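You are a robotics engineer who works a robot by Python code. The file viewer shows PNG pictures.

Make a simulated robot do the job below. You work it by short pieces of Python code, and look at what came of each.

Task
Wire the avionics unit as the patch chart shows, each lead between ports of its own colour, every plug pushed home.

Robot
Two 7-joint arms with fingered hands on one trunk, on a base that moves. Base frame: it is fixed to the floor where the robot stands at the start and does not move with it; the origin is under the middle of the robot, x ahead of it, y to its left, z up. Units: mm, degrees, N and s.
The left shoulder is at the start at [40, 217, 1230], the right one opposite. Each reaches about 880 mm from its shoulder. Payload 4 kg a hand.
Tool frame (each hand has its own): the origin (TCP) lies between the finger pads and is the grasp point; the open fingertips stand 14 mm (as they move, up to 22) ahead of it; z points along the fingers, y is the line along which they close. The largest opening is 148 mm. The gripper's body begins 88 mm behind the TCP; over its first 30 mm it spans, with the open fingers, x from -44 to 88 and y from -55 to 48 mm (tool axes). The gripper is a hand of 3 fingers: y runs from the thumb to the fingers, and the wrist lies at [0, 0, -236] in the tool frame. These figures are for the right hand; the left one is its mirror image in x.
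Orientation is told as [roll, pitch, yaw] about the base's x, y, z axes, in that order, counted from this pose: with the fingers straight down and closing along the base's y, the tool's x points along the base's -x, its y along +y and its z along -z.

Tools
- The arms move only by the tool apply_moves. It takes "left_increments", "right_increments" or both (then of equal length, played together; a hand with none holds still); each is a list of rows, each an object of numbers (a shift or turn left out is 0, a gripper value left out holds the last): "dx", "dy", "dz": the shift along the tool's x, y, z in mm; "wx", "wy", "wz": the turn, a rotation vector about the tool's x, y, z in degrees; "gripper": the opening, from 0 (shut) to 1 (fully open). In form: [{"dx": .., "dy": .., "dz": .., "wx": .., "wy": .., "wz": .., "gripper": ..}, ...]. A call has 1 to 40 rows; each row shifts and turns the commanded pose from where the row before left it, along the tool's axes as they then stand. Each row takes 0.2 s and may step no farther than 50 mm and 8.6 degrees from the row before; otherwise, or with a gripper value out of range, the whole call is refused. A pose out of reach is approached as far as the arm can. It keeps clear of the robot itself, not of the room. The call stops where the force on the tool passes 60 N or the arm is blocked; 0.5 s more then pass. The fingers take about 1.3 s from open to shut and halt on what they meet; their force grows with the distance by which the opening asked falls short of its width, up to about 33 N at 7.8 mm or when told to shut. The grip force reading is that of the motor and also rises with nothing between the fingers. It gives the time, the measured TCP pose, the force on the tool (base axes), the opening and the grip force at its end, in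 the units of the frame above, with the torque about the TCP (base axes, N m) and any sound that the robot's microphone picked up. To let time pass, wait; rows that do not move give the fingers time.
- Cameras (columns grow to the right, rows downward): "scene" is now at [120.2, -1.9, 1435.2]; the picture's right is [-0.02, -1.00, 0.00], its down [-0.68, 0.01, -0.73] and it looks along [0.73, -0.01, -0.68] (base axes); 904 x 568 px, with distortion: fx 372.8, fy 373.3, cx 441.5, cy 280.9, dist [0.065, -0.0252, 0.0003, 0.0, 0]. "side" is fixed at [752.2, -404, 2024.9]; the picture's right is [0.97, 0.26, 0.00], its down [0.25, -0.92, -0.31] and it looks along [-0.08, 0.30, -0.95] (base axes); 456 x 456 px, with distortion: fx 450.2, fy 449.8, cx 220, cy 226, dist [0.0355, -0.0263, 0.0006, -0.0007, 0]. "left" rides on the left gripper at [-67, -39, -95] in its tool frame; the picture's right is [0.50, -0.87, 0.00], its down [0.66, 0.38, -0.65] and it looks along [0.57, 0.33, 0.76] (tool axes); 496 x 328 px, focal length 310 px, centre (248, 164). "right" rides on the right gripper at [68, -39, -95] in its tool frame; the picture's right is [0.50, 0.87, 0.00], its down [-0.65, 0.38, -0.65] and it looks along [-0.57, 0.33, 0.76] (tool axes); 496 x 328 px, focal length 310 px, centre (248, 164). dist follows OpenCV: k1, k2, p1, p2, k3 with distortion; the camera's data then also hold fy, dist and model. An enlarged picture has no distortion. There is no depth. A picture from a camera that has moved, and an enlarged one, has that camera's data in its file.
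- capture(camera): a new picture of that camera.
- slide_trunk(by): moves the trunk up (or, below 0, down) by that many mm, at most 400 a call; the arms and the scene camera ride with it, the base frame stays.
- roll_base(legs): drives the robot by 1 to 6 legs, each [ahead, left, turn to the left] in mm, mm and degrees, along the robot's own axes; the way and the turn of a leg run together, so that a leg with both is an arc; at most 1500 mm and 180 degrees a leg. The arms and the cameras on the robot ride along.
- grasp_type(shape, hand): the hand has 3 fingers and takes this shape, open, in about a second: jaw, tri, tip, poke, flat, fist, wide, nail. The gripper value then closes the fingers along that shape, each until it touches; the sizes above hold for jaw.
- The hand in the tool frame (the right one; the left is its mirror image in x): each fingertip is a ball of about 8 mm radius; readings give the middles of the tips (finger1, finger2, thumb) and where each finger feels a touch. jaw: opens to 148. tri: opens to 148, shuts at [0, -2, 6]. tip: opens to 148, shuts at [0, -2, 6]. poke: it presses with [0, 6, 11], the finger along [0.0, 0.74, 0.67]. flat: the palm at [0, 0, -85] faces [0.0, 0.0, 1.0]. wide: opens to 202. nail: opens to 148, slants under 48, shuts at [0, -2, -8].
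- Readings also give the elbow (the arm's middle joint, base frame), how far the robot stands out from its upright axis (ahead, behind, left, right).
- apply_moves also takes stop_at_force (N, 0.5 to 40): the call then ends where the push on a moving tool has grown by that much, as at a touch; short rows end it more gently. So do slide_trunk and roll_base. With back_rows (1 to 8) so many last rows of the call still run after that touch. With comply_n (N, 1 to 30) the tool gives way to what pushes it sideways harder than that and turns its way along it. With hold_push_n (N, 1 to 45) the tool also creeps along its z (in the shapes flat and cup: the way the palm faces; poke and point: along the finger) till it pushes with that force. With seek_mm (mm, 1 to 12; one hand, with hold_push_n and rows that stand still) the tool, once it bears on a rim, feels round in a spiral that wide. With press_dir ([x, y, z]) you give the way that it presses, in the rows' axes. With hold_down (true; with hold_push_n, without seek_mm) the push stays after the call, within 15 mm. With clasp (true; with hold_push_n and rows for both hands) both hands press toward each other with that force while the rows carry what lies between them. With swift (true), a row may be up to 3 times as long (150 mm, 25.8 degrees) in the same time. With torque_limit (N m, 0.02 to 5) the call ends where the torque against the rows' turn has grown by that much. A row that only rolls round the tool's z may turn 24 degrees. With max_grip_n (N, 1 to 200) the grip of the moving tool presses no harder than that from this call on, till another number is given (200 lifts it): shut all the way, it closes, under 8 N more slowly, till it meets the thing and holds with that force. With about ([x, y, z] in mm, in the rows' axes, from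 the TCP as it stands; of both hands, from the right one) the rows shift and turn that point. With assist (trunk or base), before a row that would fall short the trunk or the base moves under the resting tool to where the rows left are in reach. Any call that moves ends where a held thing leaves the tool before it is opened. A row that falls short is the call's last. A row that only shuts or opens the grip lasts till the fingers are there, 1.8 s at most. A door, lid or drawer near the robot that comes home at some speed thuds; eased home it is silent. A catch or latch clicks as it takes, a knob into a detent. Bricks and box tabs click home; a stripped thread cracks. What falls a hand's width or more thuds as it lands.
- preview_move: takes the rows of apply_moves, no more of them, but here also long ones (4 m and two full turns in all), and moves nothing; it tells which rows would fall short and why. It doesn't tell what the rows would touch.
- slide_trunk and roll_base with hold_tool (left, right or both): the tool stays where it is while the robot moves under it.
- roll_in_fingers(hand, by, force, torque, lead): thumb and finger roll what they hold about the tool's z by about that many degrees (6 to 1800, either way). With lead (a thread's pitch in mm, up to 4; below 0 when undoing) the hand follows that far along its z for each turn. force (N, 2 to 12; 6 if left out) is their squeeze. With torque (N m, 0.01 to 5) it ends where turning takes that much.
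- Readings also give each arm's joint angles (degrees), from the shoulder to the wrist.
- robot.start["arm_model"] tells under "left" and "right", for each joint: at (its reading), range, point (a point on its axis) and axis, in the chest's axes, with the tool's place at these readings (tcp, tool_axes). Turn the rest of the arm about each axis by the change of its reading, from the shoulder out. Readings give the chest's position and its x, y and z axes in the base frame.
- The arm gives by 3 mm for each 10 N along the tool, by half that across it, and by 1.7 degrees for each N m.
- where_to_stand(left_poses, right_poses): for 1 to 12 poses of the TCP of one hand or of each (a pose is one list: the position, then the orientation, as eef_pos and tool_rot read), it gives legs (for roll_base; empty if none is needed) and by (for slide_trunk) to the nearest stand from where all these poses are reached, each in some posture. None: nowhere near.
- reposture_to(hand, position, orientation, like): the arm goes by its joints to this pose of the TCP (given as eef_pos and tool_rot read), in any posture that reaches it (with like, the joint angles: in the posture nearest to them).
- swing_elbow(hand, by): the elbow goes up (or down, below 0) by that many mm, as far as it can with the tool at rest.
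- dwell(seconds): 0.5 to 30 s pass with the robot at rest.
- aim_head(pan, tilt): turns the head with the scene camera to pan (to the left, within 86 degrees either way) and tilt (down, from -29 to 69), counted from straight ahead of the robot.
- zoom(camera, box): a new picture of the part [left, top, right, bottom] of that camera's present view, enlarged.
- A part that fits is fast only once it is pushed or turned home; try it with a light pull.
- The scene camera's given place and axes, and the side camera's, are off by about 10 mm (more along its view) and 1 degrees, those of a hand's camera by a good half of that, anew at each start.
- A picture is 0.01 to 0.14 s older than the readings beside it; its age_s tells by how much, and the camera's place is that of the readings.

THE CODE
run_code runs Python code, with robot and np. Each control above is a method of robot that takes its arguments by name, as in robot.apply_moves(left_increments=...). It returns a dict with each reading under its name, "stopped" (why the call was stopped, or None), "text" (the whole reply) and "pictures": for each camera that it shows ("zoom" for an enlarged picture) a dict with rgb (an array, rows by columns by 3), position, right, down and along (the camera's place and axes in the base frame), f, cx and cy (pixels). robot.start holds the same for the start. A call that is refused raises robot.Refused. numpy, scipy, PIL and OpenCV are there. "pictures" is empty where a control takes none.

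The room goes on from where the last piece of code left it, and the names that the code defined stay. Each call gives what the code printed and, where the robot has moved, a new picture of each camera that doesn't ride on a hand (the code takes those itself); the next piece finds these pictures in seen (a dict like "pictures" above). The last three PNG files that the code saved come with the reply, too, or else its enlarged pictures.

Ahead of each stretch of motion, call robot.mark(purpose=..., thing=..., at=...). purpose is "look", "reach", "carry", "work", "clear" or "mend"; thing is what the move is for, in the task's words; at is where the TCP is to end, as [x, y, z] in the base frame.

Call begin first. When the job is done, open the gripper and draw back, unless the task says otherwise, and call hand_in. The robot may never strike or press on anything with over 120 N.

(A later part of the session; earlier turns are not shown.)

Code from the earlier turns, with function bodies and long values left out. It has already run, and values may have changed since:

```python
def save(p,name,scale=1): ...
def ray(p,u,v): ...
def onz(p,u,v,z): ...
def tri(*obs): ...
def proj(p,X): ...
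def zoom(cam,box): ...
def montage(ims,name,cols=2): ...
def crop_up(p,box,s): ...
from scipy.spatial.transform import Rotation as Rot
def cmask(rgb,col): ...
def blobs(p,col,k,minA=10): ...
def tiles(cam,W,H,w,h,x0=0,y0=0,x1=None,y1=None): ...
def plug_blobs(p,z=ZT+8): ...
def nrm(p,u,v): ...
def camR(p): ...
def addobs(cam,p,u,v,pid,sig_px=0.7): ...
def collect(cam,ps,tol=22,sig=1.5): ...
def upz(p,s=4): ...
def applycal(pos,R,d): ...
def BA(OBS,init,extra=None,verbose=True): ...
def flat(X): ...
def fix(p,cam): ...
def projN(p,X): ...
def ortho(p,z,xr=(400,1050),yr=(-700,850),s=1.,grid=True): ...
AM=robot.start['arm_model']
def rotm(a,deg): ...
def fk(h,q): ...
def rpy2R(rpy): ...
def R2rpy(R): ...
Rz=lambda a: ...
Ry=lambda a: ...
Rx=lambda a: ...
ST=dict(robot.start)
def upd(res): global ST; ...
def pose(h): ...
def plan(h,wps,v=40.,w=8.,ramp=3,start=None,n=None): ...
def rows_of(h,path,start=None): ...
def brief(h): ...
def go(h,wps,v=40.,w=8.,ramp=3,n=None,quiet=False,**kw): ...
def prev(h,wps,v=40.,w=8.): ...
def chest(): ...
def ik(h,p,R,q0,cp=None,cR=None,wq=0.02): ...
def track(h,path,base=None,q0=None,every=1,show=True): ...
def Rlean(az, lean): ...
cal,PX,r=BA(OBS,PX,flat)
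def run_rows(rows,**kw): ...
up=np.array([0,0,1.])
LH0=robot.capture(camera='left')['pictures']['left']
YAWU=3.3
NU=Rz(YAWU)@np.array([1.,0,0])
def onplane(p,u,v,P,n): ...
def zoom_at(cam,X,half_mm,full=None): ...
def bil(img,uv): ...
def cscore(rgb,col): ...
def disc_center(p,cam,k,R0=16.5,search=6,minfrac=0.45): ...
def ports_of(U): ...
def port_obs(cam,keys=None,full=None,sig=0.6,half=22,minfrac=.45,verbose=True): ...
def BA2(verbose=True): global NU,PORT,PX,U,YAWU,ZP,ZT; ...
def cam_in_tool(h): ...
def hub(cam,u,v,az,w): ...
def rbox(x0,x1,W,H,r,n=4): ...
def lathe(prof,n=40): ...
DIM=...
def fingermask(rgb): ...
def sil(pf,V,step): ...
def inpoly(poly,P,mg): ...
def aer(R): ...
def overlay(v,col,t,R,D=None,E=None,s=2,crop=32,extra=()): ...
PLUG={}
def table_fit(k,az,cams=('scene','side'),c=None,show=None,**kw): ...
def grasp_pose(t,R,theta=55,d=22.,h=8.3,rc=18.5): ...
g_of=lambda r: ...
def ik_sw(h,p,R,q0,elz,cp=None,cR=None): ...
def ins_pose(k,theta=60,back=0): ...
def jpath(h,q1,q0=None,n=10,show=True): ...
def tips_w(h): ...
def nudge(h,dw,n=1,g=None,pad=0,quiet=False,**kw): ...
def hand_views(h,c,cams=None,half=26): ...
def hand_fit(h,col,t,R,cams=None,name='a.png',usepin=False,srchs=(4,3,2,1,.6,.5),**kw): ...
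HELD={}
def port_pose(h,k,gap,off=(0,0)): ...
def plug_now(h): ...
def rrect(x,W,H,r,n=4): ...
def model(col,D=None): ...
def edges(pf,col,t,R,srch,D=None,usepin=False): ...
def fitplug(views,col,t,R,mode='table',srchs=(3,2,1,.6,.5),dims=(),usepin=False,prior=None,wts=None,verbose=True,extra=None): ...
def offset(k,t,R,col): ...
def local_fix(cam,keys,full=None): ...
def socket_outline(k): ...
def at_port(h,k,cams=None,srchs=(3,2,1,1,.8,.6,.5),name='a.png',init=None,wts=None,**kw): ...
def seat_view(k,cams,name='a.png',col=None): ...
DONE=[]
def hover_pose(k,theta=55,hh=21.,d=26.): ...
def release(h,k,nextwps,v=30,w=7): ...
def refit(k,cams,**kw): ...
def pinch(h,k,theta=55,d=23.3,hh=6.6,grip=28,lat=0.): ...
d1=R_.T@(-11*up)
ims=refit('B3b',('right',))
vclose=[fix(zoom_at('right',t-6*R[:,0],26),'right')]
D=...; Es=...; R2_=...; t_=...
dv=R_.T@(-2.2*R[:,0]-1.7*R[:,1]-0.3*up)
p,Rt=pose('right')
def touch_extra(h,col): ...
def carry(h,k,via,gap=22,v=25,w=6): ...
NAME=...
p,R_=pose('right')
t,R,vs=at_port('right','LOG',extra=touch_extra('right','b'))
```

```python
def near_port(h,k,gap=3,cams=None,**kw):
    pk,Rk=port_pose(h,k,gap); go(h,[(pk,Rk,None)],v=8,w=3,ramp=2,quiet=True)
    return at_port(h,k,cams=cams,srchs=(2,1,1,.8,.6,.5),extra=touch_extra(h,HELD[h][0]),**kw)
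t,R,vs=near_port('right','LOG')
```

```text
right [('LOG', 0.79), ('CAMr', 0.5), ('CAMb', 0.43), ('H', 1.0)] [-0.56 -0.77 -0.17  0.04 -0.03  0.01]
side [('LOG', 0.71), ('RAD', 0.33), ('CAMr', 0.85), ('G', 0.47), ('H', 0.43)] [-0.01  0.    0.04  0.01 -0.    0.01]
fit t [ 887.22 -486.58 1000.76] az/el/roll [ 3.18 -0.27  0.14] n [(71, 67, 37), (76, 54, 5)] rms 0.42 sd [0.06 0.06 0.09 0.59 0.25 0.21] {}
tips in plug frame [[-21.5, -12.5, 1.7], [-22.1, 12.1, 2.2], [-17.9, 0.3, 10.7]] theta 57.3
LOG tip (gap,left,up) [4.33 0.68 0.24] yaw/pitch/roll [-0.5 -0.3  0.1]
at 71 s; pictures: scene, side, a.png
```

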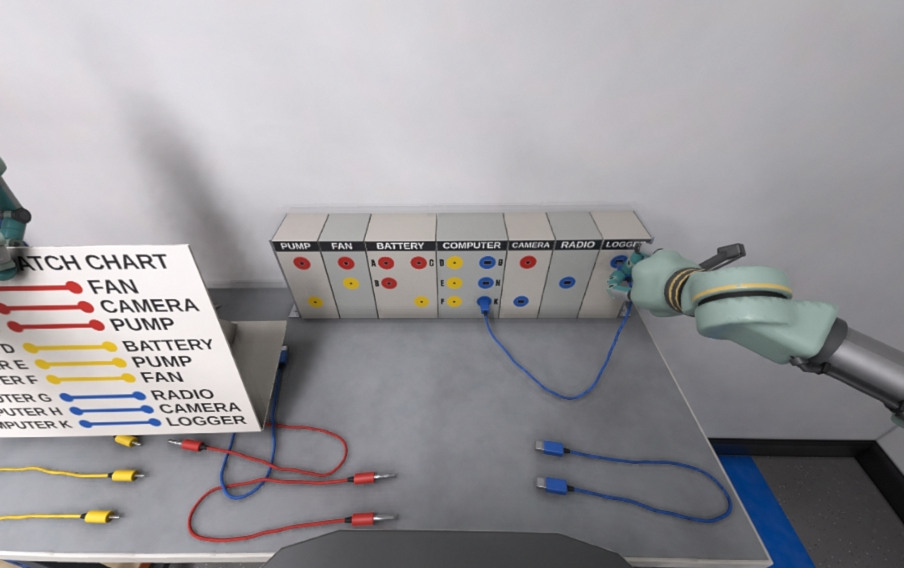

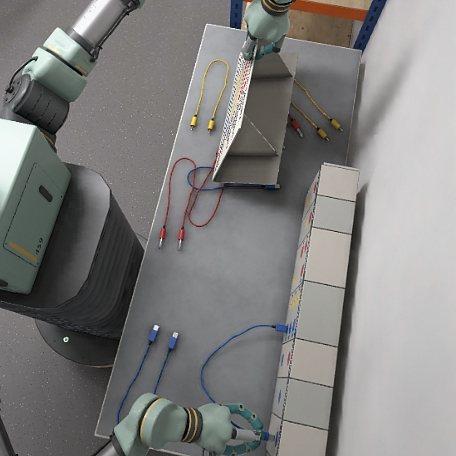

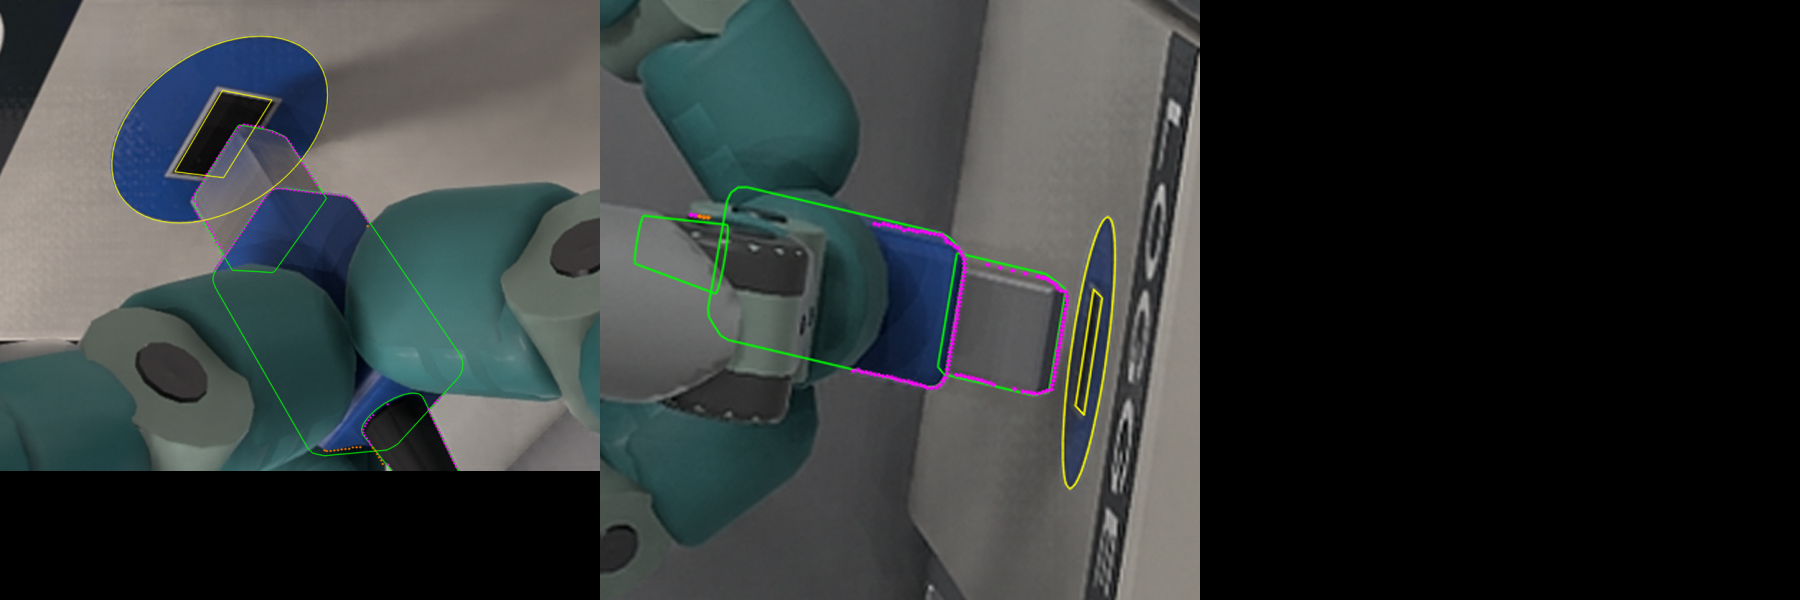

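```python
HEARD=[]
def push(h,k,over=9.,fmax=24,step=2.2):
    col=HELD[h][0]; t,R=plug_now(h); o,a=offset(k,t,R,col); Rp=Rz(YAWU); PL=DIM[col]['PL']; gap=-o[0]
    p0,Rt=pose(h); robot.mark(purpose='work',thing='push the plug home in '+NAME[k],at=(p0+(gap+PL)*NU).round().tolist())
    def row(v): d=Rt.T@(Rp@np.array(v,float)); return dict(dx=float(d[0]),dy=float(d[1]),dz=float(d[2]))
    a1=max(gap-1.5,0.); ent=min(PL*.45,7.)
    rows=[row([a1,-o[1],-o[2]])]+[row([(gap-a1+ent)/4,0,0])]*4
    res=run_rows({h:rows},stop_at_force=7); adv=Rp.T@(pose(h)[0]-p0); F=Rp.T@np.array(ST[h+'_wrist_force'])
    print('entered: adv',adv.round(1),'of',round(gap+ent,1),'F',F.round(1))
    if res['stopped'] or F[0]<-6.5: return False
    rest=PL-ent+over; n=int(np.ceil(rest/step))
    res=run_rows({h:[row([rest/n,0,0])]*n+[dict(dx=0.)]*2},stop_at_force=fmax); adv=Rp.T@(pose(h)[0]-p0); F=Rp.T@np.array(ST.get(h+'_mean force',ST[h+'_wrist_force']))
    print('pushed: adv',adv.round(1),'of',round(gap+PL,1),'F',F.round(1),'tips',ST[h+'_fingertips']); return 'snap' in res['text']
def tug(h,k,want=3.5):
    Rp=Rz(YAWU); F=Rp.T@np.array(ST.get(h+'_mean force',ST[h+'_wrist_force'])); p0=pose(h)[0]
    d=0.5*(want-F[0]); robot.mark(purpose='work',thing='light pull on the plug in '+NAME[k],at=(p0-3*NU).round().tolist())
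    nudge(h,-d*NU,n=4,pad=3,quiet=True); F=Rp.T@np.array(ST[h+'_mean force']); print('pull: moved',(Rp.T@(pose(h)[0]-p0)).round(1),'F',F.round(1)); return F[0]
ok=push('right','LOG'); print(ok)
if ok: tug('right','LOG')
_=seat_view('LOG',('right','side'))
```

```text
LOG tip (gap,left,up) [4.33 0.68 0.24] yaw/pitch/roll [-0.5 -0.3  0.1]
entered: adv [ 6.  -0.8  0.7] of 10.0 F [-4.8  0.1 -0.4]
STOP: None ['heard: snap']
pushed: adv [18.5 -0.8  1.8] of 16.9 F [-17.3  -1.8   2. ] tips [[14.2, 3.2, 2.5], [-12.5, 3.2, 2.8], [-0.4, -3.3, -2.3]]
True
pull: moved [-1.6 -0.1 -1.5] F [ 3.6 -0.7  0.5]
at 77 s; pictures: scene, side, a.png
```

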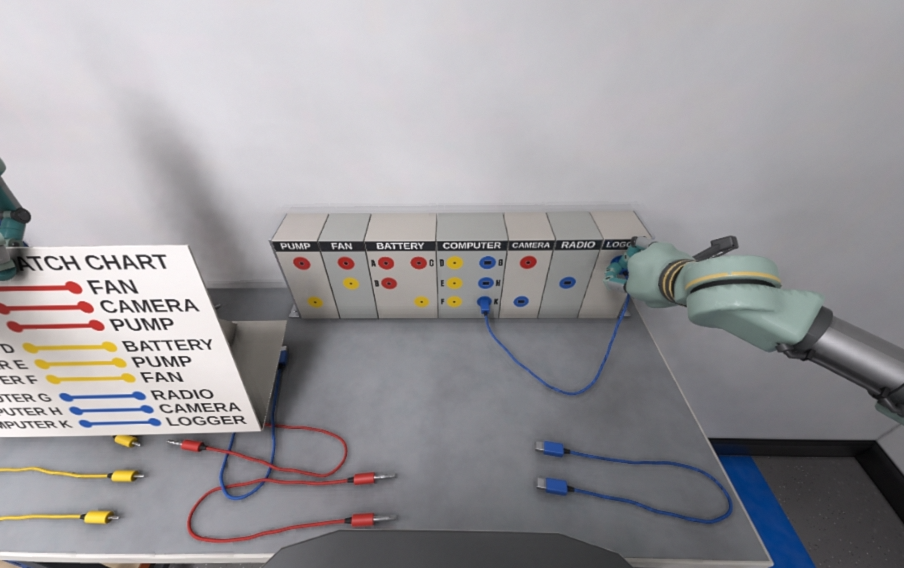

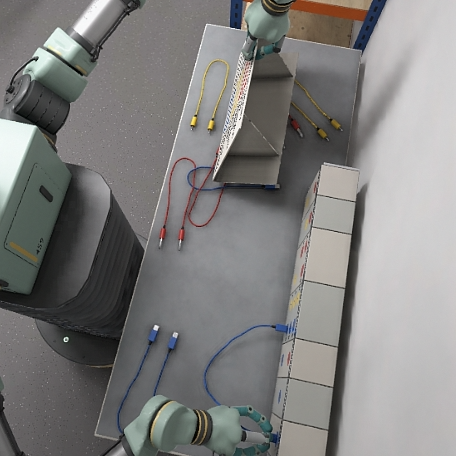

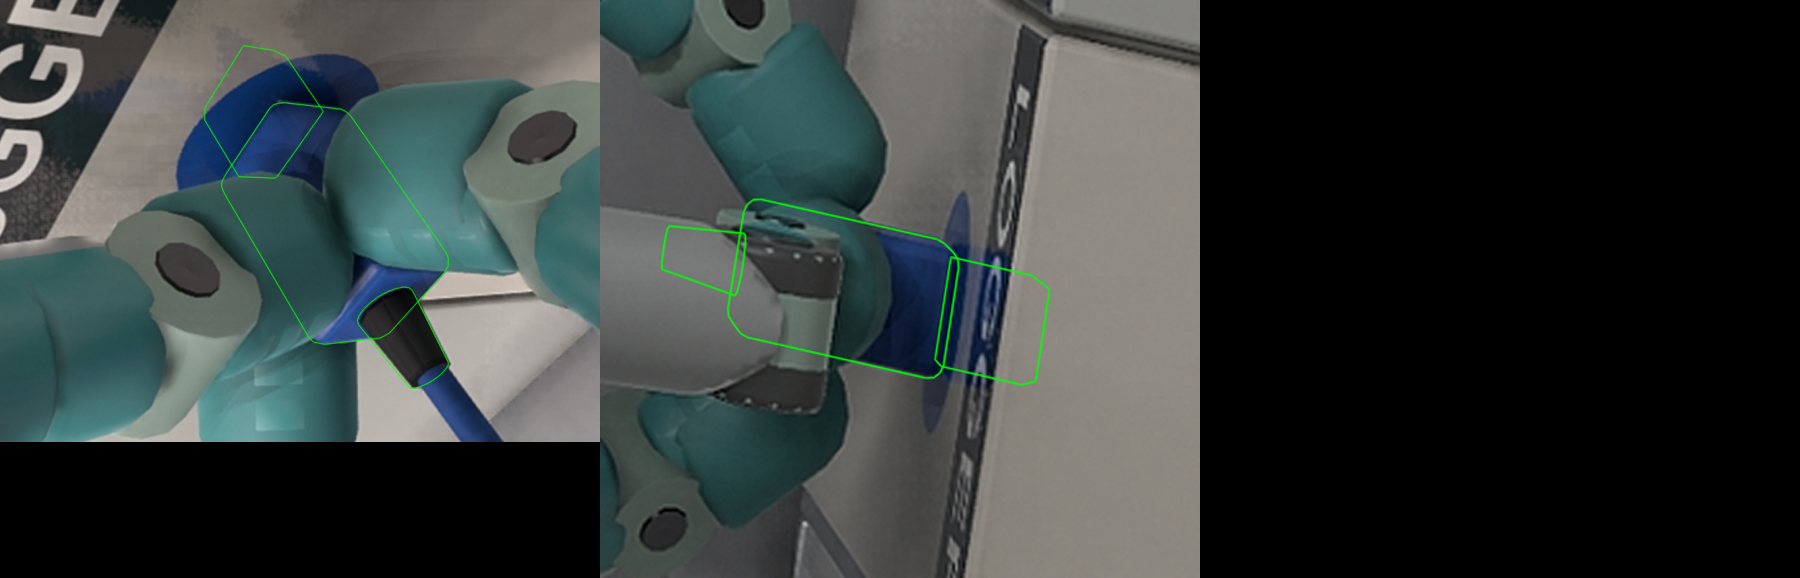

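```python
DONE.append('LOG')
p,R_=pose('right')
res=release('right','LOGGER',[(p-60*NU+35*up,R_,None)])
ims=table_fit('B2a',85.3,('scene','side'),c=np.r_[PX['B2a'][:2],856.7],prior=[20,20,1.,.01,.01,30]); ims=table_fit('B2b',85.3,('scene','side'),c=np.r_[PX['B2b'][:2],856.7],prior=[20,20,1.,.01,.01,30])
hp,hR=hover_pose('B2a',hh=60,d=35)
q1,e,el=ik_sw('right',hp,hR,np.array([41,65,-71,112,-76,44,-82.]),1090); print(q1.round(0),e,el)
_=jpath('right',q1)
LH1=robot.capture(camera='left')['pictures']['left']; montage([LH0,LH1],'a.png',2)
```

```text
right t 79.4 pos [ 819.2 -491.  1043.9] rpy [-57.2  -0.1  94.8] F [-0.5 -0.2 -0.3] M [-0.04 -0.04 -0.02] open 32.3 gf 0.1
   q [ 53.  63. -56. 130.  51. -83. -92.] elbow [ 470. -743. 1132.] tips [[20.4, 11.2, 6.8], [-21.3, 12.3, 5.4], [0.6, -24.1, 6.3]] {}
fit t [ 576.02 -338.96  857.03] az/el/roll [85.46  0.   -0.  ] n [(156, 0, 16), (94, 0, 26)] rms 0.27 sd [0.05 0.05 0.13 0.01 0.01 0.17] {}
fit t [ 627.75 -343.07  857.4 ] az/el/roll [85.45  0.   -0.  ] n [(155, 0, 18), (118, 0, 25)] rms 0.41 sd [0.05 0.05 0.12 0.01 0.01 0.19] {}
[ 12.  68. -35. 128. -94.  52. -66.] 4.019038674388421e-13 [ 366.445 -765.157 1090.   ]
0.0 tcp [ 815. -491. 1047.] z [ 0.84  0.07 -0.54] thumb [0.54 0.04 0.84] wrist [ 617. -507. 1174.] elbow [ 469. -741. 1133.]
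0.1 tcp [ 828. -473. 1072.] z [ 0.91  0.17 -0.38] thumb [ 0.39 -0.05  0.92] wrist [ 614. -513. 1161.] elbow [ 460. -743. 1125.]
0.2 tcp [ 830. -452. 1098.] z [ 0.94  0.28 -0.21] thumb [ 0.25 -0.12  0.96] wrist [ 610. -518. 1148.] elbow [ 450. -746. 1117.]
0.3 tcp [ 820. -428. 1120.] z [ 0.91  0.41 -0.06] thumb [ 0.14 -0.15  0.98] wrist [ 605. -524. 1135.] elbow [ 440. -748. 1111.]
0.4 tcp [ 797. -401. 1132.] z [0.84 0.54 0.04] thumb [ 0.05 -0.16  0.99] wrist [ 600. -530. 1123.] elbow [ 430. -751. 1105.]
0.5 tcp [ 765. -375. 1131.] z [0.73 0.68 0.09] thumb [ 0.   -0.13  0.99] wrist [ 594. -535. 1111.] elbow [ 419. -753. 1101.]
0.6 tcp [ 727. -351. 1113.] z [0.59 0.81 0.06] thumb [-0.02 -0.06  1.  ] wrist [ 588. -541. 1099.] elbow [ 409. -756. 1097.]
0.7 tcp [ 685. -336. 1080.] z [ 0.44  0.9  -0.03] thumb [-0.02  0.05  1.  ] wrist [ 581. -547. 1088.] elbow [ 398. -758. 1094.]
0.8 tcp [ 645. -332. 1034.] z [ 0.3   0.94 -0.19] thumb [-0.01  0.2   0.98] wrist [ 574. -553. 1078.] elbow [ 387. -760. 1092.]
0.9 tcp [ 607. -344.  979.] z [ 0.17  0.91 -0.38] thumb [0.01 0.38 0.93] wrist [ 566. -559. 1068.] elbow [ 377. -763. 1090.]
1.0 tcp [ 573. -372.  923.] z [ 0.06  0.82 -0.57] thumb [0.05 0.57 0.82] wrist [ 558. -564. 1058.] elbow [ 366. -765. 1090.]
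at 79 s; pictures: scene, side, a.png
```

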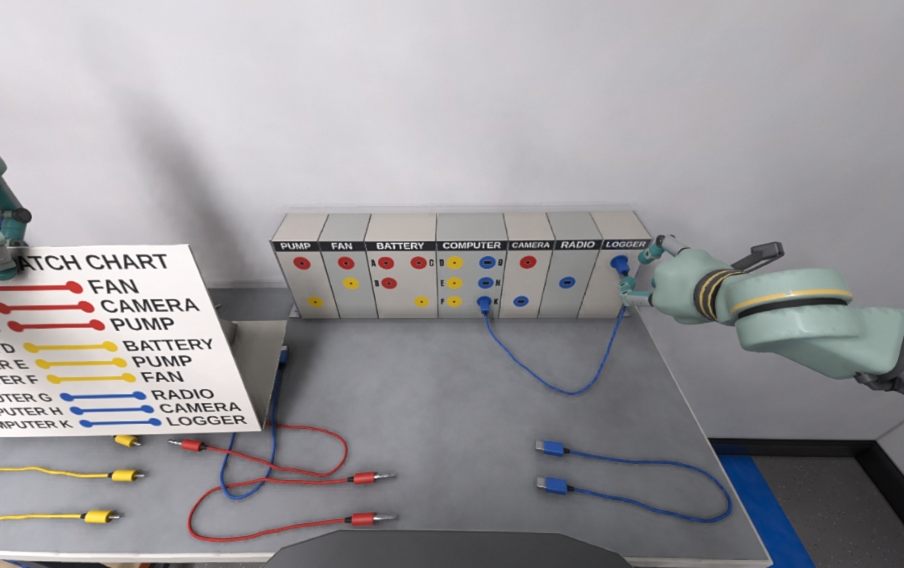

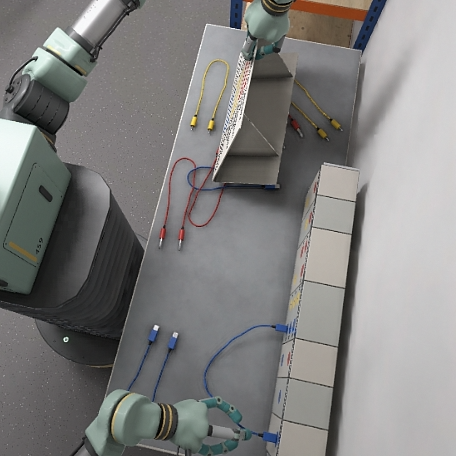

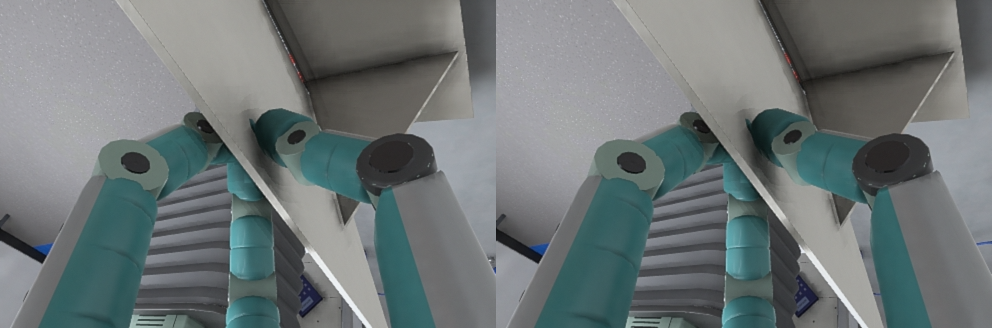

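```python
def repost(h,p,R,q):
    res=upd(robot.reposture_to(hand=h,position=[float(a) for a in p],orientation=R2rpy(R).tolist(),like=[float(a) for a in q]))
    extra=[l for l in res['text'].split('\n') if 'allow a turn' not in l and not any(l.startswith(k) for k in ('t:','left_','right_','trunk travel','robot x','stands out','chest ','head pan'))]
    if res['stopped'] or extra: print('STOP',res['stopped'],extra)
    brief(h); return res
robot.mark(purpose='reach',thing='blue lead (COMPUTER H - CAMERA), first plug',at=grasp_pose(*PLUG['B2a'])[0].round().tolist())
hp,hR=hover_pose('B2a',hh=34,d=30)
q1,e,el=ik_sw('right',hp,hR,q1,1070)
repost('right',hp,hR,q1)
ims=refit('B2a',('right','scene')); montage(ims,'a.png',3)
t,R=PLUG['B2a']; print('tips in plug frame',((tips_w('right')-t)@R).round(1))
```

```text
right t 83.5 pos [ 573.8 -367.6  896.1] rpy [-55.1   0.1 175.6] F [ 0.   0.5 -0.2] M [0.02 0.02 0.  ] open 32.3 gf 0.0
   q [  9.  66. -36. 127. -96.  51. -68.] elbow [ 363. -760. 1075.] tips [[20.4, 11.2, 6.8], [-21.3, 12.3, 5.4], [0.6, -24.1, 6.3]] {}
fit t [ 576.52 -339.83  855.6 ] az/el/roll [85.35 -0.   -0.  ] n [(116, 0, 28), (141, 0, 10)] rms 0.38 sd [0.04 0.02 0.04 0.01 0.01 0.12] {}
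tips in plug frame [[-28.6 -20.   27.5]
 [-30.6  21.7  27.3]
 [ -8.9  -0.   56.7]]
at 84 s; pictures: scene, side, a.png
```

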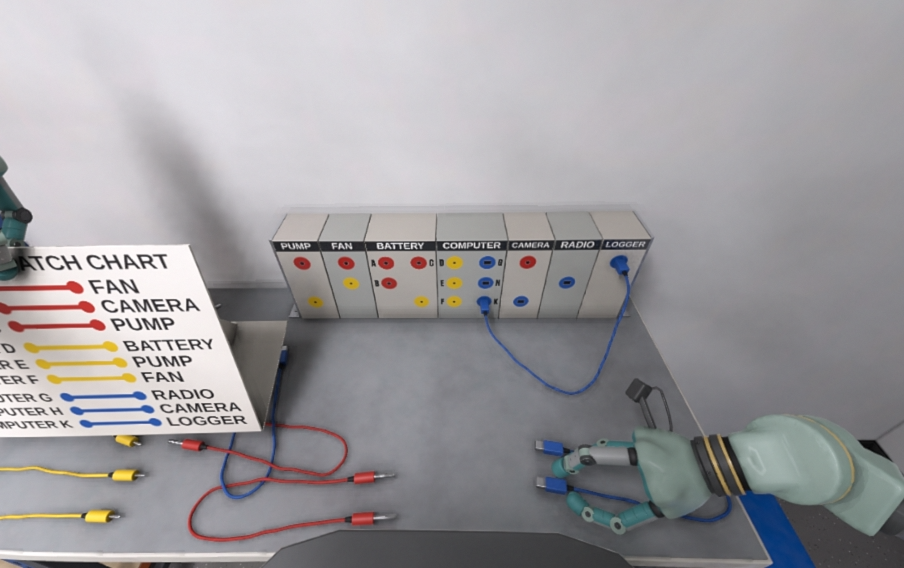

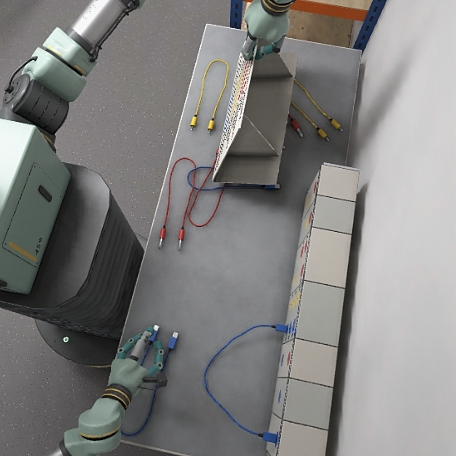

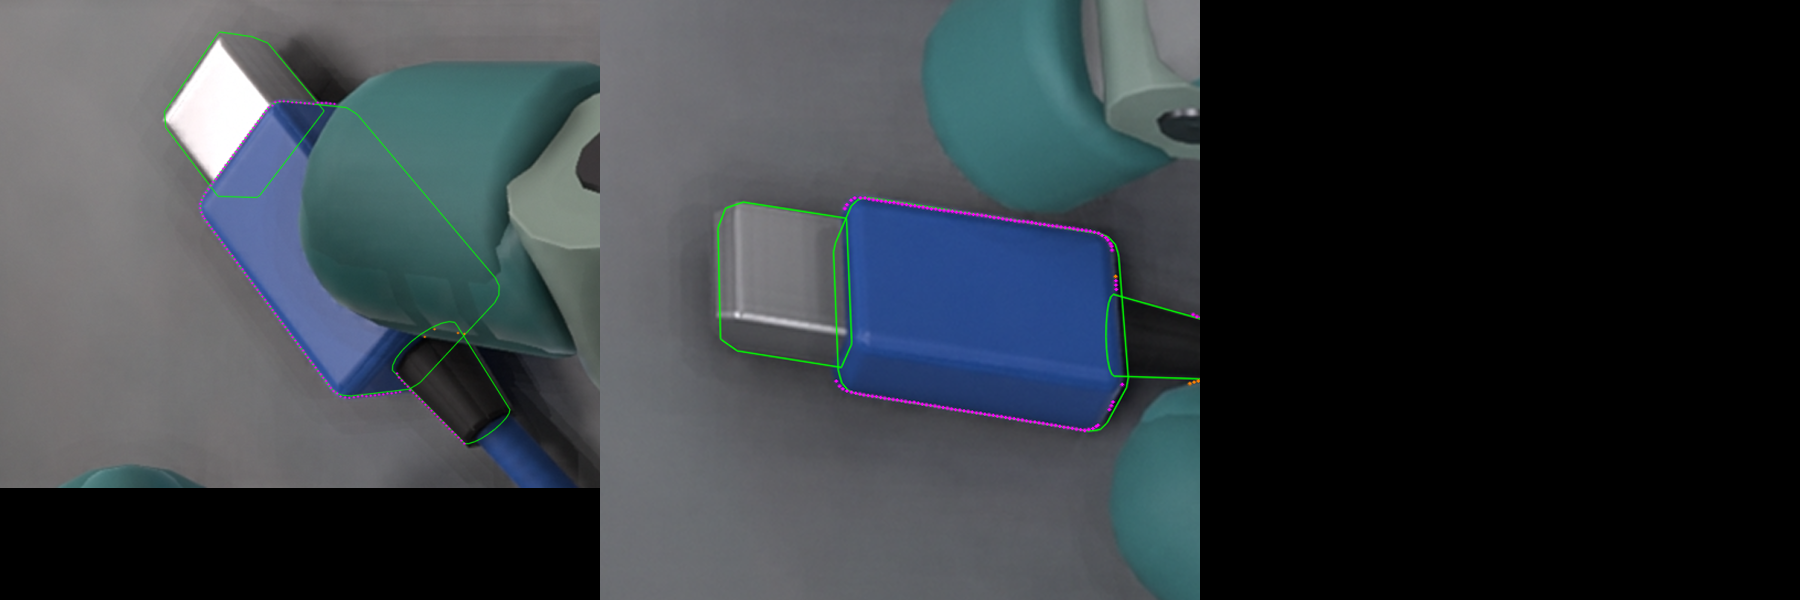

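```python
def pinch(h,k,theta=55,d=23.,hh=6.6,grip=27,lat=0.,rclose=13.5,fit=True):
    col=k[0].lower(); t,R=PLUG[k]; gp,gR=grasp_pose(t,R,theta=theta,d=d,h=hh,rc=24); gp=gp+lat*R[:,1]
    p,R_=pose(h)
    res=go(h,[(gp+[0,0,min(9,0.5*(p-gp)[2])],gR,None),(gp,gR,None)],v=8,w=3,ramp=2,quiet=True)
    tp=(tips_w(h)-t)@R; print('before closing: tips',tp.round(1).tolist(),'F',ST[h+'_wrist_force'],ST.get(h+'_touch'))
    err=gp-pose(h)[0]; err[2]=np.clip(err[2],-2.,1) if ST[h+'_wrist_force'][2]<3 else 0; e=pose(h)[1].T@err; print('err',err.round(1))
    rows=([dict(dx=e[0],dy=e[1],dz=e[2])] if np.linalg.norm(err)>1.2 else [])+[dict(gripper=g_of(rclose)),dict(dx=0.)]
    res=run_rows({h:rows},max_grip_n=grip); brief(h)
    p,Rt=pose(h); HELD[h]=(col,Rt.T@(t+[0,0,4.]-p),Rt.T@R)
    if fit: return hand_fit(h,col,*plug_now(h),cams=(h,),usepin=True,srchs=(4,3,2,1,1,.8,.6,.5),extra=touch_extra(h,col))
t,R=pinch('right','B2a')
pk,Rk=port_pose('right','H',60,off=(0,25))
p,R_=pose('right'); lift=p+45*up
qa,_,_=ik('right',lift,R_,np.array(ST['right_joint angles'],float))
q1,e,el=ik_sw('right',pk,Rk,np.array([47,20,-60,108,30,-101,-86.]),1050); print(q1.round(0),e,el)
_=jpath('right',q1,qa)
```

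```text
before closing: tips [[-22.1, -19.1, 1.6], [-23.0, 21.3, 3.0], [-2.1, 0.7, 30.7]] F [-0.5, -0.8, 1.7] [[24.1, 18.1, 10.9], [-22.9, 18.3, 9.3], None]
err [ 1.3  0.  -0.6]
right t 87.0 pos [ 576.1 -360.5  869.8] rpy [-54.9   0.  175.1] F [0.  0.2 0. ] M [-0.02  0.03  0.  ] open 16.1 gf 22.9
   q [  9.  63. -38. 124. -99.  50. -69.] elbow [ 362. -749. 1055.] tips [[11.9, 2.5, 4.0], [-13.6, 4.7, 4.3], [-0.1, -6.5, 0.9]] {'right_touch': [[7.6, 3.6, 3.5], [-8.3, 3.2, 3.5], [0.0, -2.3, 4.0]]}
fit t [ 575.84 -340.17  862.61] az/el/roll [88.56 -1.44 -0.99] n [(47, 54, 9)] rms 0.56 sd [0.12 0.13 0.19 0.89 0.36 0.34] {}
tips in plug frame [[-19.3, -12.8, 2.1], [-18.7, 12.7, 0.6], [-16.1, -1.1, 11.6]] theta 56.2
[  57.   23.  -75.  122.   51. -127.  -55.] 9.174881965979302e-09 [ 593.837 -536.044 1050.   ]
0.0 tcp [ 576. -360.  915.] z [ 0.07  0.82 -0.58] thumb [0.05 0.57 0.82] wrist [ 560. -553. 1050.] elbow [ 371. -758. 1072.]
0.1 tcp [ 614. -309.  976.] z [ 0.19  0.94 -0.3 ] thumb [0.05 0.29 0.95] wrist [ 569. -529. 1046.] elbow [ 388. -742. 1053.]
0.2 tcp [ 658. -282. 1034.] z [ 0.34  0.94 -0.04] thumb [0.07 0.02 1.  ] wrist [ 579. -504. 1044.] elbow [ 408. -725. 1038.]
0.3 tcp [ 705. -274. 1077.] z [0.5  0.86 0.14] thumb [ 0.1  -0.22  0.97] wrist [ 588. -476. 1045.] elbow [ 430. -706. 1025.]
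0.4 tcp [ 752. -277. 1097.] z [0.66 0.72 0.2 ] thumb [ 0.14 -0.39  0.91] wrist [ 596. -447. 1049.] elbow [ 454. -686. 1017.]
0.5 tcp [ 791. -280. 1093.] z [0.8  0.58 0.16] thumb [ 0.18 -0.49  0.85] wrist [ 603. -417. 1055.] elbow [ 479. -663. 1012.]
0.6 tcp [ 818. -279. 1070.] z [0.89 0.45 0.03] thumb [ 0.24 -0.52  0.82] wrist [ 608. -386. 1064.] elbow [ 503. -640. 1012.]
0.7 tcp [ 828. -274. 1039.] z [ 0.93  0.34 -0.15] thumb [ 0.32 -0.5   0.81] wrist [ 610. -355. 1075.] elbow [ 528. -615. 1016.]
0.8 tcp [ 825. -267. 1008.] z [ 0.91  0.24 -0.33] thumb [ 0.41 -0.4   0.82] wrist [ 610. -324. 1087.] elbow [ 552. -589. 1023.]
0.9 tcp [ 812. -263.  988.] z [ 0.87  0.13 -0.48] thumb [ 0.49 -0.24  0.84] wrist [ 607. -293. 1100.] elbow [ 574. -563. 1035.]
1.0 tcp [ 796. -261.  982.] z [ 0.83  0.01 -0.56] thumb [ 0.56 -0.01  0.83] wrist [ 600. -264. 1113.] elbow [ 594. -536. 1050.]
at 87 s; pictures: scene, side, a.png
```

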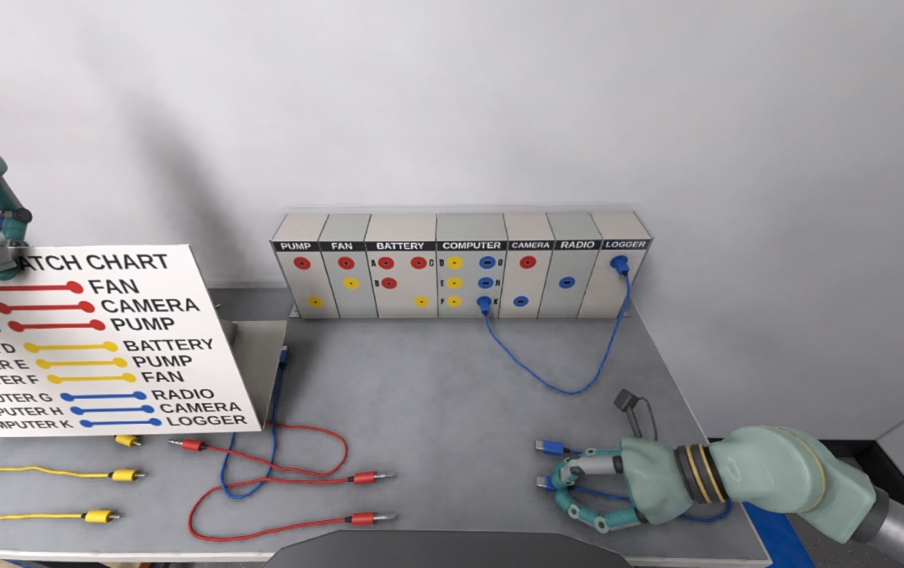

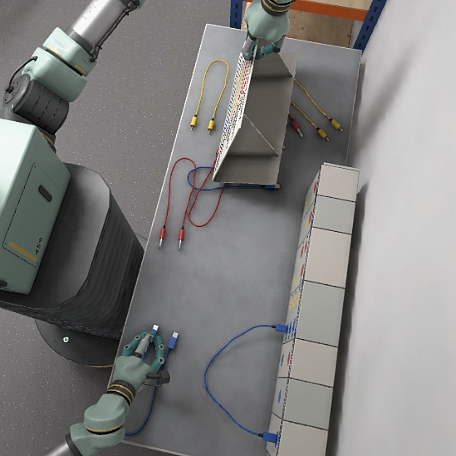

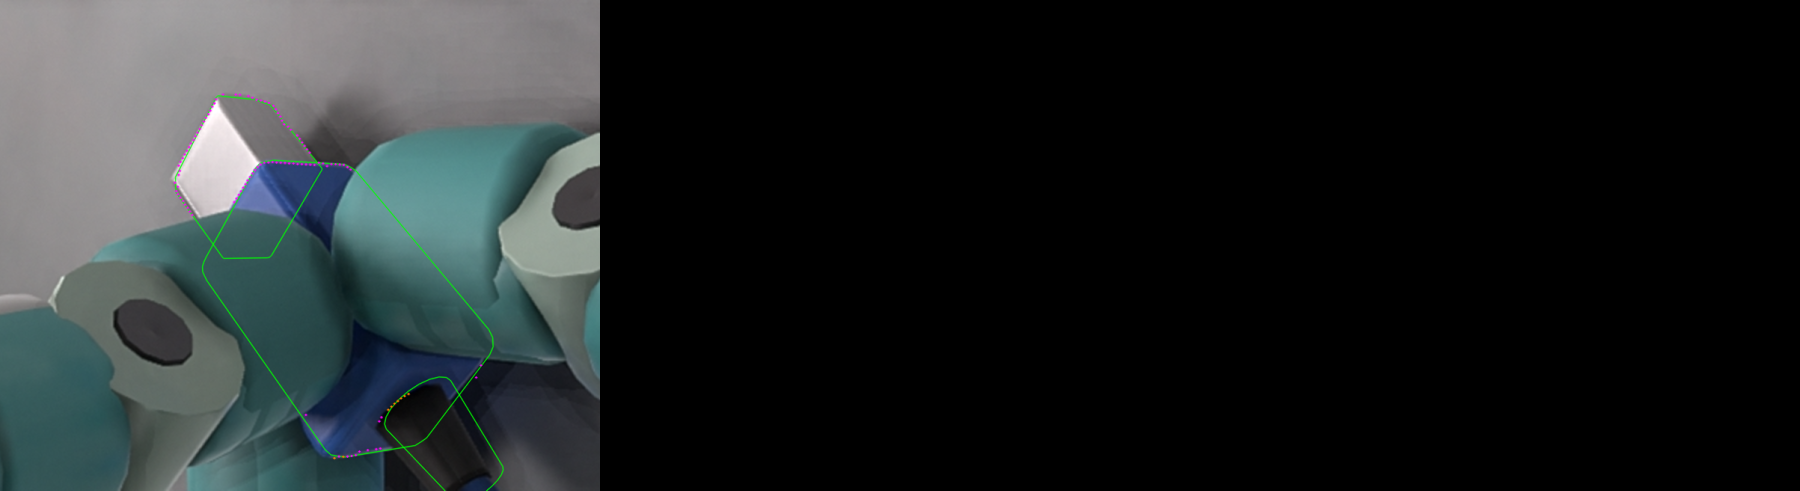

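```python
robot.mark(purpose='carry',thing='blue lead plug to COMPUTER H',at=port_pose('right','H',-12.6)[0].round().tolist())
go('right',[(p+35*up+[3,6,0],R_,None)],v=18,ramp=2,quiet=True)
pk,Rk=port_pose('right','H',78,off=(0,12))
q1,e,el=ik_sw('right',pk,Rk,q1,1050); print(q1.round(0))
repost('right',pk,Rk,q1)
pk,Rk=port_pose('right','H',15); go('right',[(pk,Rk,None)],v=20,ramp=2)
t,R,vs=at_port('right','H',extra=touch_extra('right','b'))
```

```text
[  57.   24.  -79.  124.   52. -129.  -50.]
Traceback (most recent call last):
  File "code52", line 6, in <module>
    repost('right',pk,Rk,q1)
    ~~~~~~^^^^^^^^^^^^^^^^^^
  File "code50", line 3, in repost
    res=upd(robot.reposture_to(hand=h,position=[float(a) for a in p],orientation=R2rpy(R).tolist(),like=[float(a) for a in q]))
            ~~~~~~~~~~~~~~~~~~^^^^^^^^^^^^^^^^^^^^^^^^^^^^^^^^^^^^^^^^^^^^^^^^^^^^^^^^^^^^^^^^^^^^^^^^^^^^^^^^^^^^^^^^^^^^^^^^
Refused: it found no way there; nothing moved
at 88 s; pictures: scene, side
```

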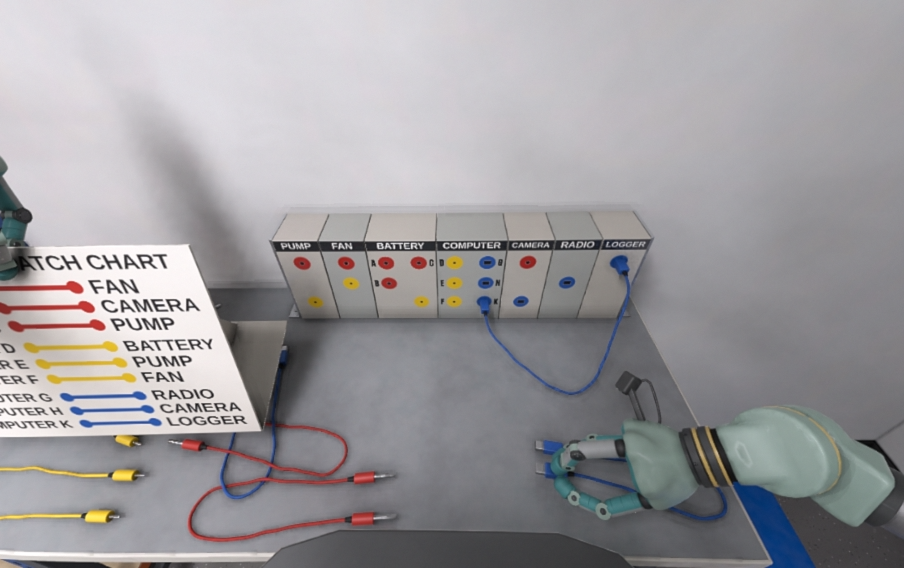

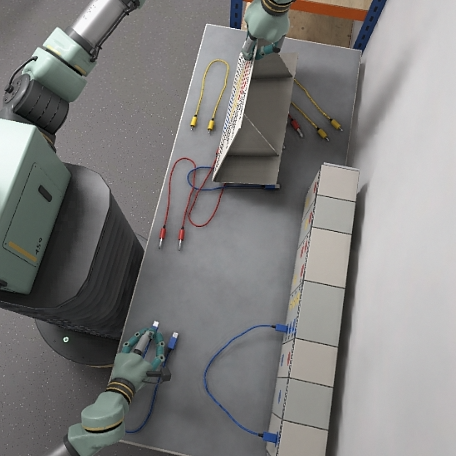

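```python
def dev(h,q1,q0=None):
    P=np.array([p for p,R in jpath(h,q1,q0,n=20,show=False)]); a,b=P[0],P[-1]; u=(b-a)/np.linalg.norm(b-a)
    d=P-a; s=np.clip(d@u,0,np.linalg.norm(b-a)); return np.linalg.norm(d-s[:,None]*u,axis=1).max().round(0),P.max(0).round(0),P.min(0).round(0)
print(dev('right',q1))
for az in (25,35,45):
  for elz in (1060,1120):
    pm=np.array([745.,-285,965]); Rm=Rlean(az,55)
    q,e,el=ik_sw('right',pm,Rm,np.array([47,40,-60,108,30,-60,-100.]),elz); print(az,elz,q.round(0),round(e,1),dev('right',q))
```

```text
(np.float64(124.0), array([ 812., -259., 1087.]), array([ 576., -355.,  905.]))
25 1060 [ 53.  41. -75. 134.  40. -91. -87.] 0.0 (np.float64(135.0), array([ 767., -268., 1094.]), array([ 576., -355.,  905.]))
25 1120 [ 68.  42. -93. 134.  37. -88. -74.] 0.0 (np.float64(138.0), array([ 753., -242., 1085.]), array([ 576., -355.,  905.]))
35 1060 [  49.   45.  -68.  132.   43.  -76. -106.] 0.0 (np.float64(132.0), array([ 767., -276., 1091.]), array([ 576., -355.,  905.]))
35 1120 [ 65.  48. -89. 132.  36. -70. -93.] 0.0 (np.float64(132.0), array([ 751., -252., 1078.]), array([ 576., -355.,  905.]))
45 1060 [  46.   48.  -62.  128.   51.  -63. -127.] 0.0 (np.float64(128.0), array([ 771., -285., 1087.]), array([ 576., -355.,  905.]))
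45 1120 [  63.   51.  -84.  128.   41.  -54. -114.] 0.0 (np.float64(124.0), array([ 753., -263., 1073.]), array([ 576., -355.,  905.]))
at 88 s; pictures: none, as the robot has not moved
```

```python
pm=np.array([770.,-295,968]); Rm=Rlean(28,55)
q1,e,el=ik_sw('right',pm,Rm,np.array([53,41,-75,134,40,-91,-87.]),1080); print(q1.round(0),dev('right',q1))
repost('right',pm,Rm,q1)
pk,Rk=port_pose('right','H',15); prev('right',[(pk,Rk,None)])
go('right',[(pk-22*NU+[0,-4,3],Rz(4)@Rk,None),(pk,Rk,None)],v=22,w=6,ramp=2)
t,R,vs=at_port('right','H',extra=touch_extra('right','b'))
```

```text
[ 56.  44. -75. 130.  41. -80. -95.] (np.float64(134.0), array([ 784., -273., 1089.]), array([ 576., -355.,  905.]))
Traceback (most recent call last):
  File "code54", line 4, in <module>
    repost('right',pm,Rm,q1)
    ~~~~~~^^^^^^^^^^^^^^^^^^
  File "code50", line 3, in repost
    res=upd(robot.reposture_to(hand=h,position=[float(a) for a in p],orientation=R2rpy(R).tolist(),like=[float(a) for a in q]))
            ~~~~~~~~~~~~~~~~~~^^^^^^^^^^^^^^^^^^^^^^^^^^^^^^^^^^^^^^^^^^^^^^^^^^^^^^^^^^^^^^^^^^^^^^^^^^^^^^^^^^^^^^^^^^^^^^^^
Refused: it found no way there; nothing moved
at 88 s; pictures: scene, side
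```

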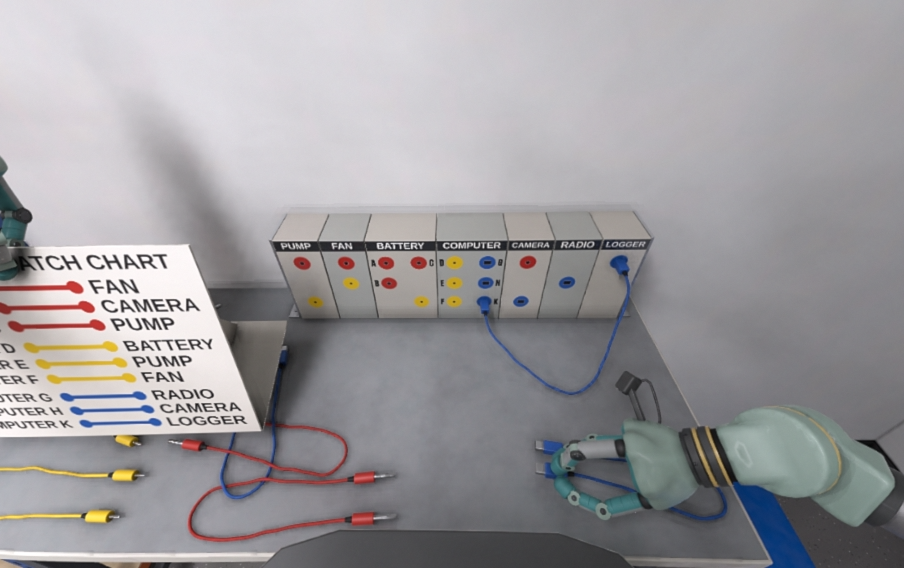

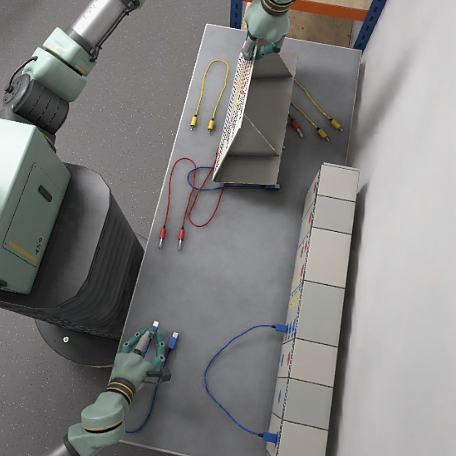

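```python
def jwps(h,q1,n=8,q0=None):
    J=jpath(h,q1,q0,n=n,show=False); p,R=pose(h); dp=p-J[0][0]; dR=R@J[0][1].T
    return [(a+dp,dR@b,None) for a,b in J[1:]]
def simq(h,path,q0=None,lam=0.02,every=2,base=None):
    cp,cR=chest() if base is None else base; q=np.array(ST[h+'_joint angles'],float) if q0 is None else q0.copy(); lo,hi=np.array(AM[h]['range']).T
    for i,(p,R,g) in enumerate(path):
        pl=cR.T@(p-cp); Rl=cR.T@R
        for it in range(25):
            a,b,P,A=fk(h,q); e=np.r_[(pl-a)/1000,Rot.from_matrix(Rl@b.T).as_rotvec()*.3]
            J=np.vstack([np.cross(A,(a-P)/1000).T,A.T*.3]); dq=J.T@np.linalg.solve(J@J.T+lam**2*np.eye(6),e)*.3
            q=np.clip(q+np.degrees(dq),lo,hi)
        if every and (i%every==0 or i==len(path)-1): print(i,p.round(0),q.round(0),'err',round(np.linalg.norm(e)*1000,1),'elbow',(cp+cR@P[3]).round(0))
    return q
pk,Rk=port_pose('right','H',15)
wps=jwps('right',q1)+[(pk-20*NU,Rz(4)@Rk,None),(pk,Rk,None)]
path=plan('right',wps,v=30,w=6); simq('right',path)
r_=robot.preview_move(right_increments=rows_of('right',path)); print(len(path),{k:v for k,v in r_.items() if k!='pictures'})
wps2=[(np.array([680,-310,960.]),Rlean(50,62),None),(pk-20*NU,Rz(4)@Rk,None),(pk,Rk,None)]
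path2=plan('right',wps2,v=30,w=6); simq('right',path2); print(robot.preview_move(right_increments=rows_of('right',path2))['text'])
```

```text
0 [ 580. -349.  909.] [ 13.  63. -37. 127. -99.  53. -63.] err 0.0 elbow [ 375. -749. 1059.]
2 [ 592. -323.  940.] [ 12.  59. -34. 127. -94.  49. -64.] err 0.0 elbow [ 376. -739. 1041.]
4 [ 614. -296.  985.] [ 11.  54. -30. 127. -88.  44. -66.] err 0.0 elbow [ 378. -719. 1014.]
6 [ 641. -279. 1030.] [ 11.  48. -26. 128. -87.  38. -61.] err 0.0 elbow [ 382. -695.  988.]
8 [ 677. -271. 1067.] [ 12.  43. -25. 128. -93.  29. -48.] err 0.0 elbow [ 392. -672.  969.]
10 [ 719. -272. 1087.] [  13.   35.  -21.  128. -118.   29.  -22.] err 0.0 elbow [ 399. -634.  942.]
12 [ 757. -275. 1080.] [  13.   25.  -16.  128. -143.   43.   -8.] err 0.0 elbow [ 405. -579.  914.]
14 [ 781. -278. 1055.] [  15.   20.  -16.  128. -161.   58.   -2.] err 0.0 elbow [ 418. -550.  907.]
16 [ 786. -281. 1022.] [  18.   21.  -19.  129. -164.   73.   -1.] err 67.5 elbow [ 433. -548.  912.]
18 [ 783. -287.  991.] [  29.   33.  -36.  130. -164.   80.   13.] err 111.3 elbow [ 474. -609.  964.]
20 [ 775. -292.  965.] [  52.   42.  -68.  131. -164.   86.   33.] err 134.9 elbow [ 538. -648. 1061.]
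22 [ 794. -272.  959.] [  93.   28. -121.  128. -164.   90.   84.] err 176.0 elbow [ 633. -571. 1233.]
24 [ 820. -259.  957.] [ 111.    0. -147.  117. -164.   80.  130.] err 78.6 elbow [ 640. -402. 1338.]
26 [ 841. -258.  957.] [ 111.   -2. -147.  111. -164.   76.  130.] err 42.0 elbow [ 639. -390. 1336.]
27 {'stopped': None, 'text': 'every row is in reach\nright fingertips at the last pose, as now bent (base frame): [[844.0, -271.0, 952.0], [843.0, -246.0, 952.0], [846.0, -259.0, 962.0]]', 'every row is in reach': '', 'right fingertips at the last pose, as now bent (base frame)': [[844.0, -271.0, 952.0], [843.0, -246.0, 952.0], [846.0, -259.0, 962.0]]}
0 [ 582. -351.  907.] [  13.   63.  -37.  128. -101.   52.  -60.] err 0.0 elbow [ 374. -750. 1060.]
2 [ 606. -341.  926.] [  12.   61.  -34.  131. -111.   48.  -45.] err 0.0 elbow [ 373. -746. 1051.]
4 [ 639. -327.  948.] [  11.   55.  -30.  135. -131.   51.  -23.] err 0.0 elbow [ 376. -725. 1021.]
6 [ 674. -312.  960.] [  12.   46.  -28.  137. -152.   61.   -9.] err 0.0 elbow [ 386. -685.  979.]
8 [ 710. -297.  960.] [  14.   35.  -29.  137. -164.   74.   -2.] err 52.2 elbow [ 402. -631.  941.]
10 [ 743. -281.  959.] [  31.   38.  -50.  138. -164.   87.   21.] err 185.7 elbow [ 476. -635.  984.]
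12 [ 778. -268.  958.] [  91.   30. -119.  134. -164.   96.   82.] err 221.3 elbow [ 629. -579. 1217.]
14 [ 819. -260.  957.] [ 111.   -0. -147.  118. -164.   80.  130.] err 80.1 elbow [ 640. -401. 1340.]
16 [ 841. -258.  957.] [ 111.   -2. -147.  111. -164.   76.  130.] err 42.0 elbow [ 639. -390. 1336.]
every row is in reach
right fingertips at the last pose, as now bent (base frame): [[843.0, -271.0, 952.0], [843.0, -246.0, 952.0], [846.0, -259.0, 962.0]]
at 88 s; pictures: scene, side
```

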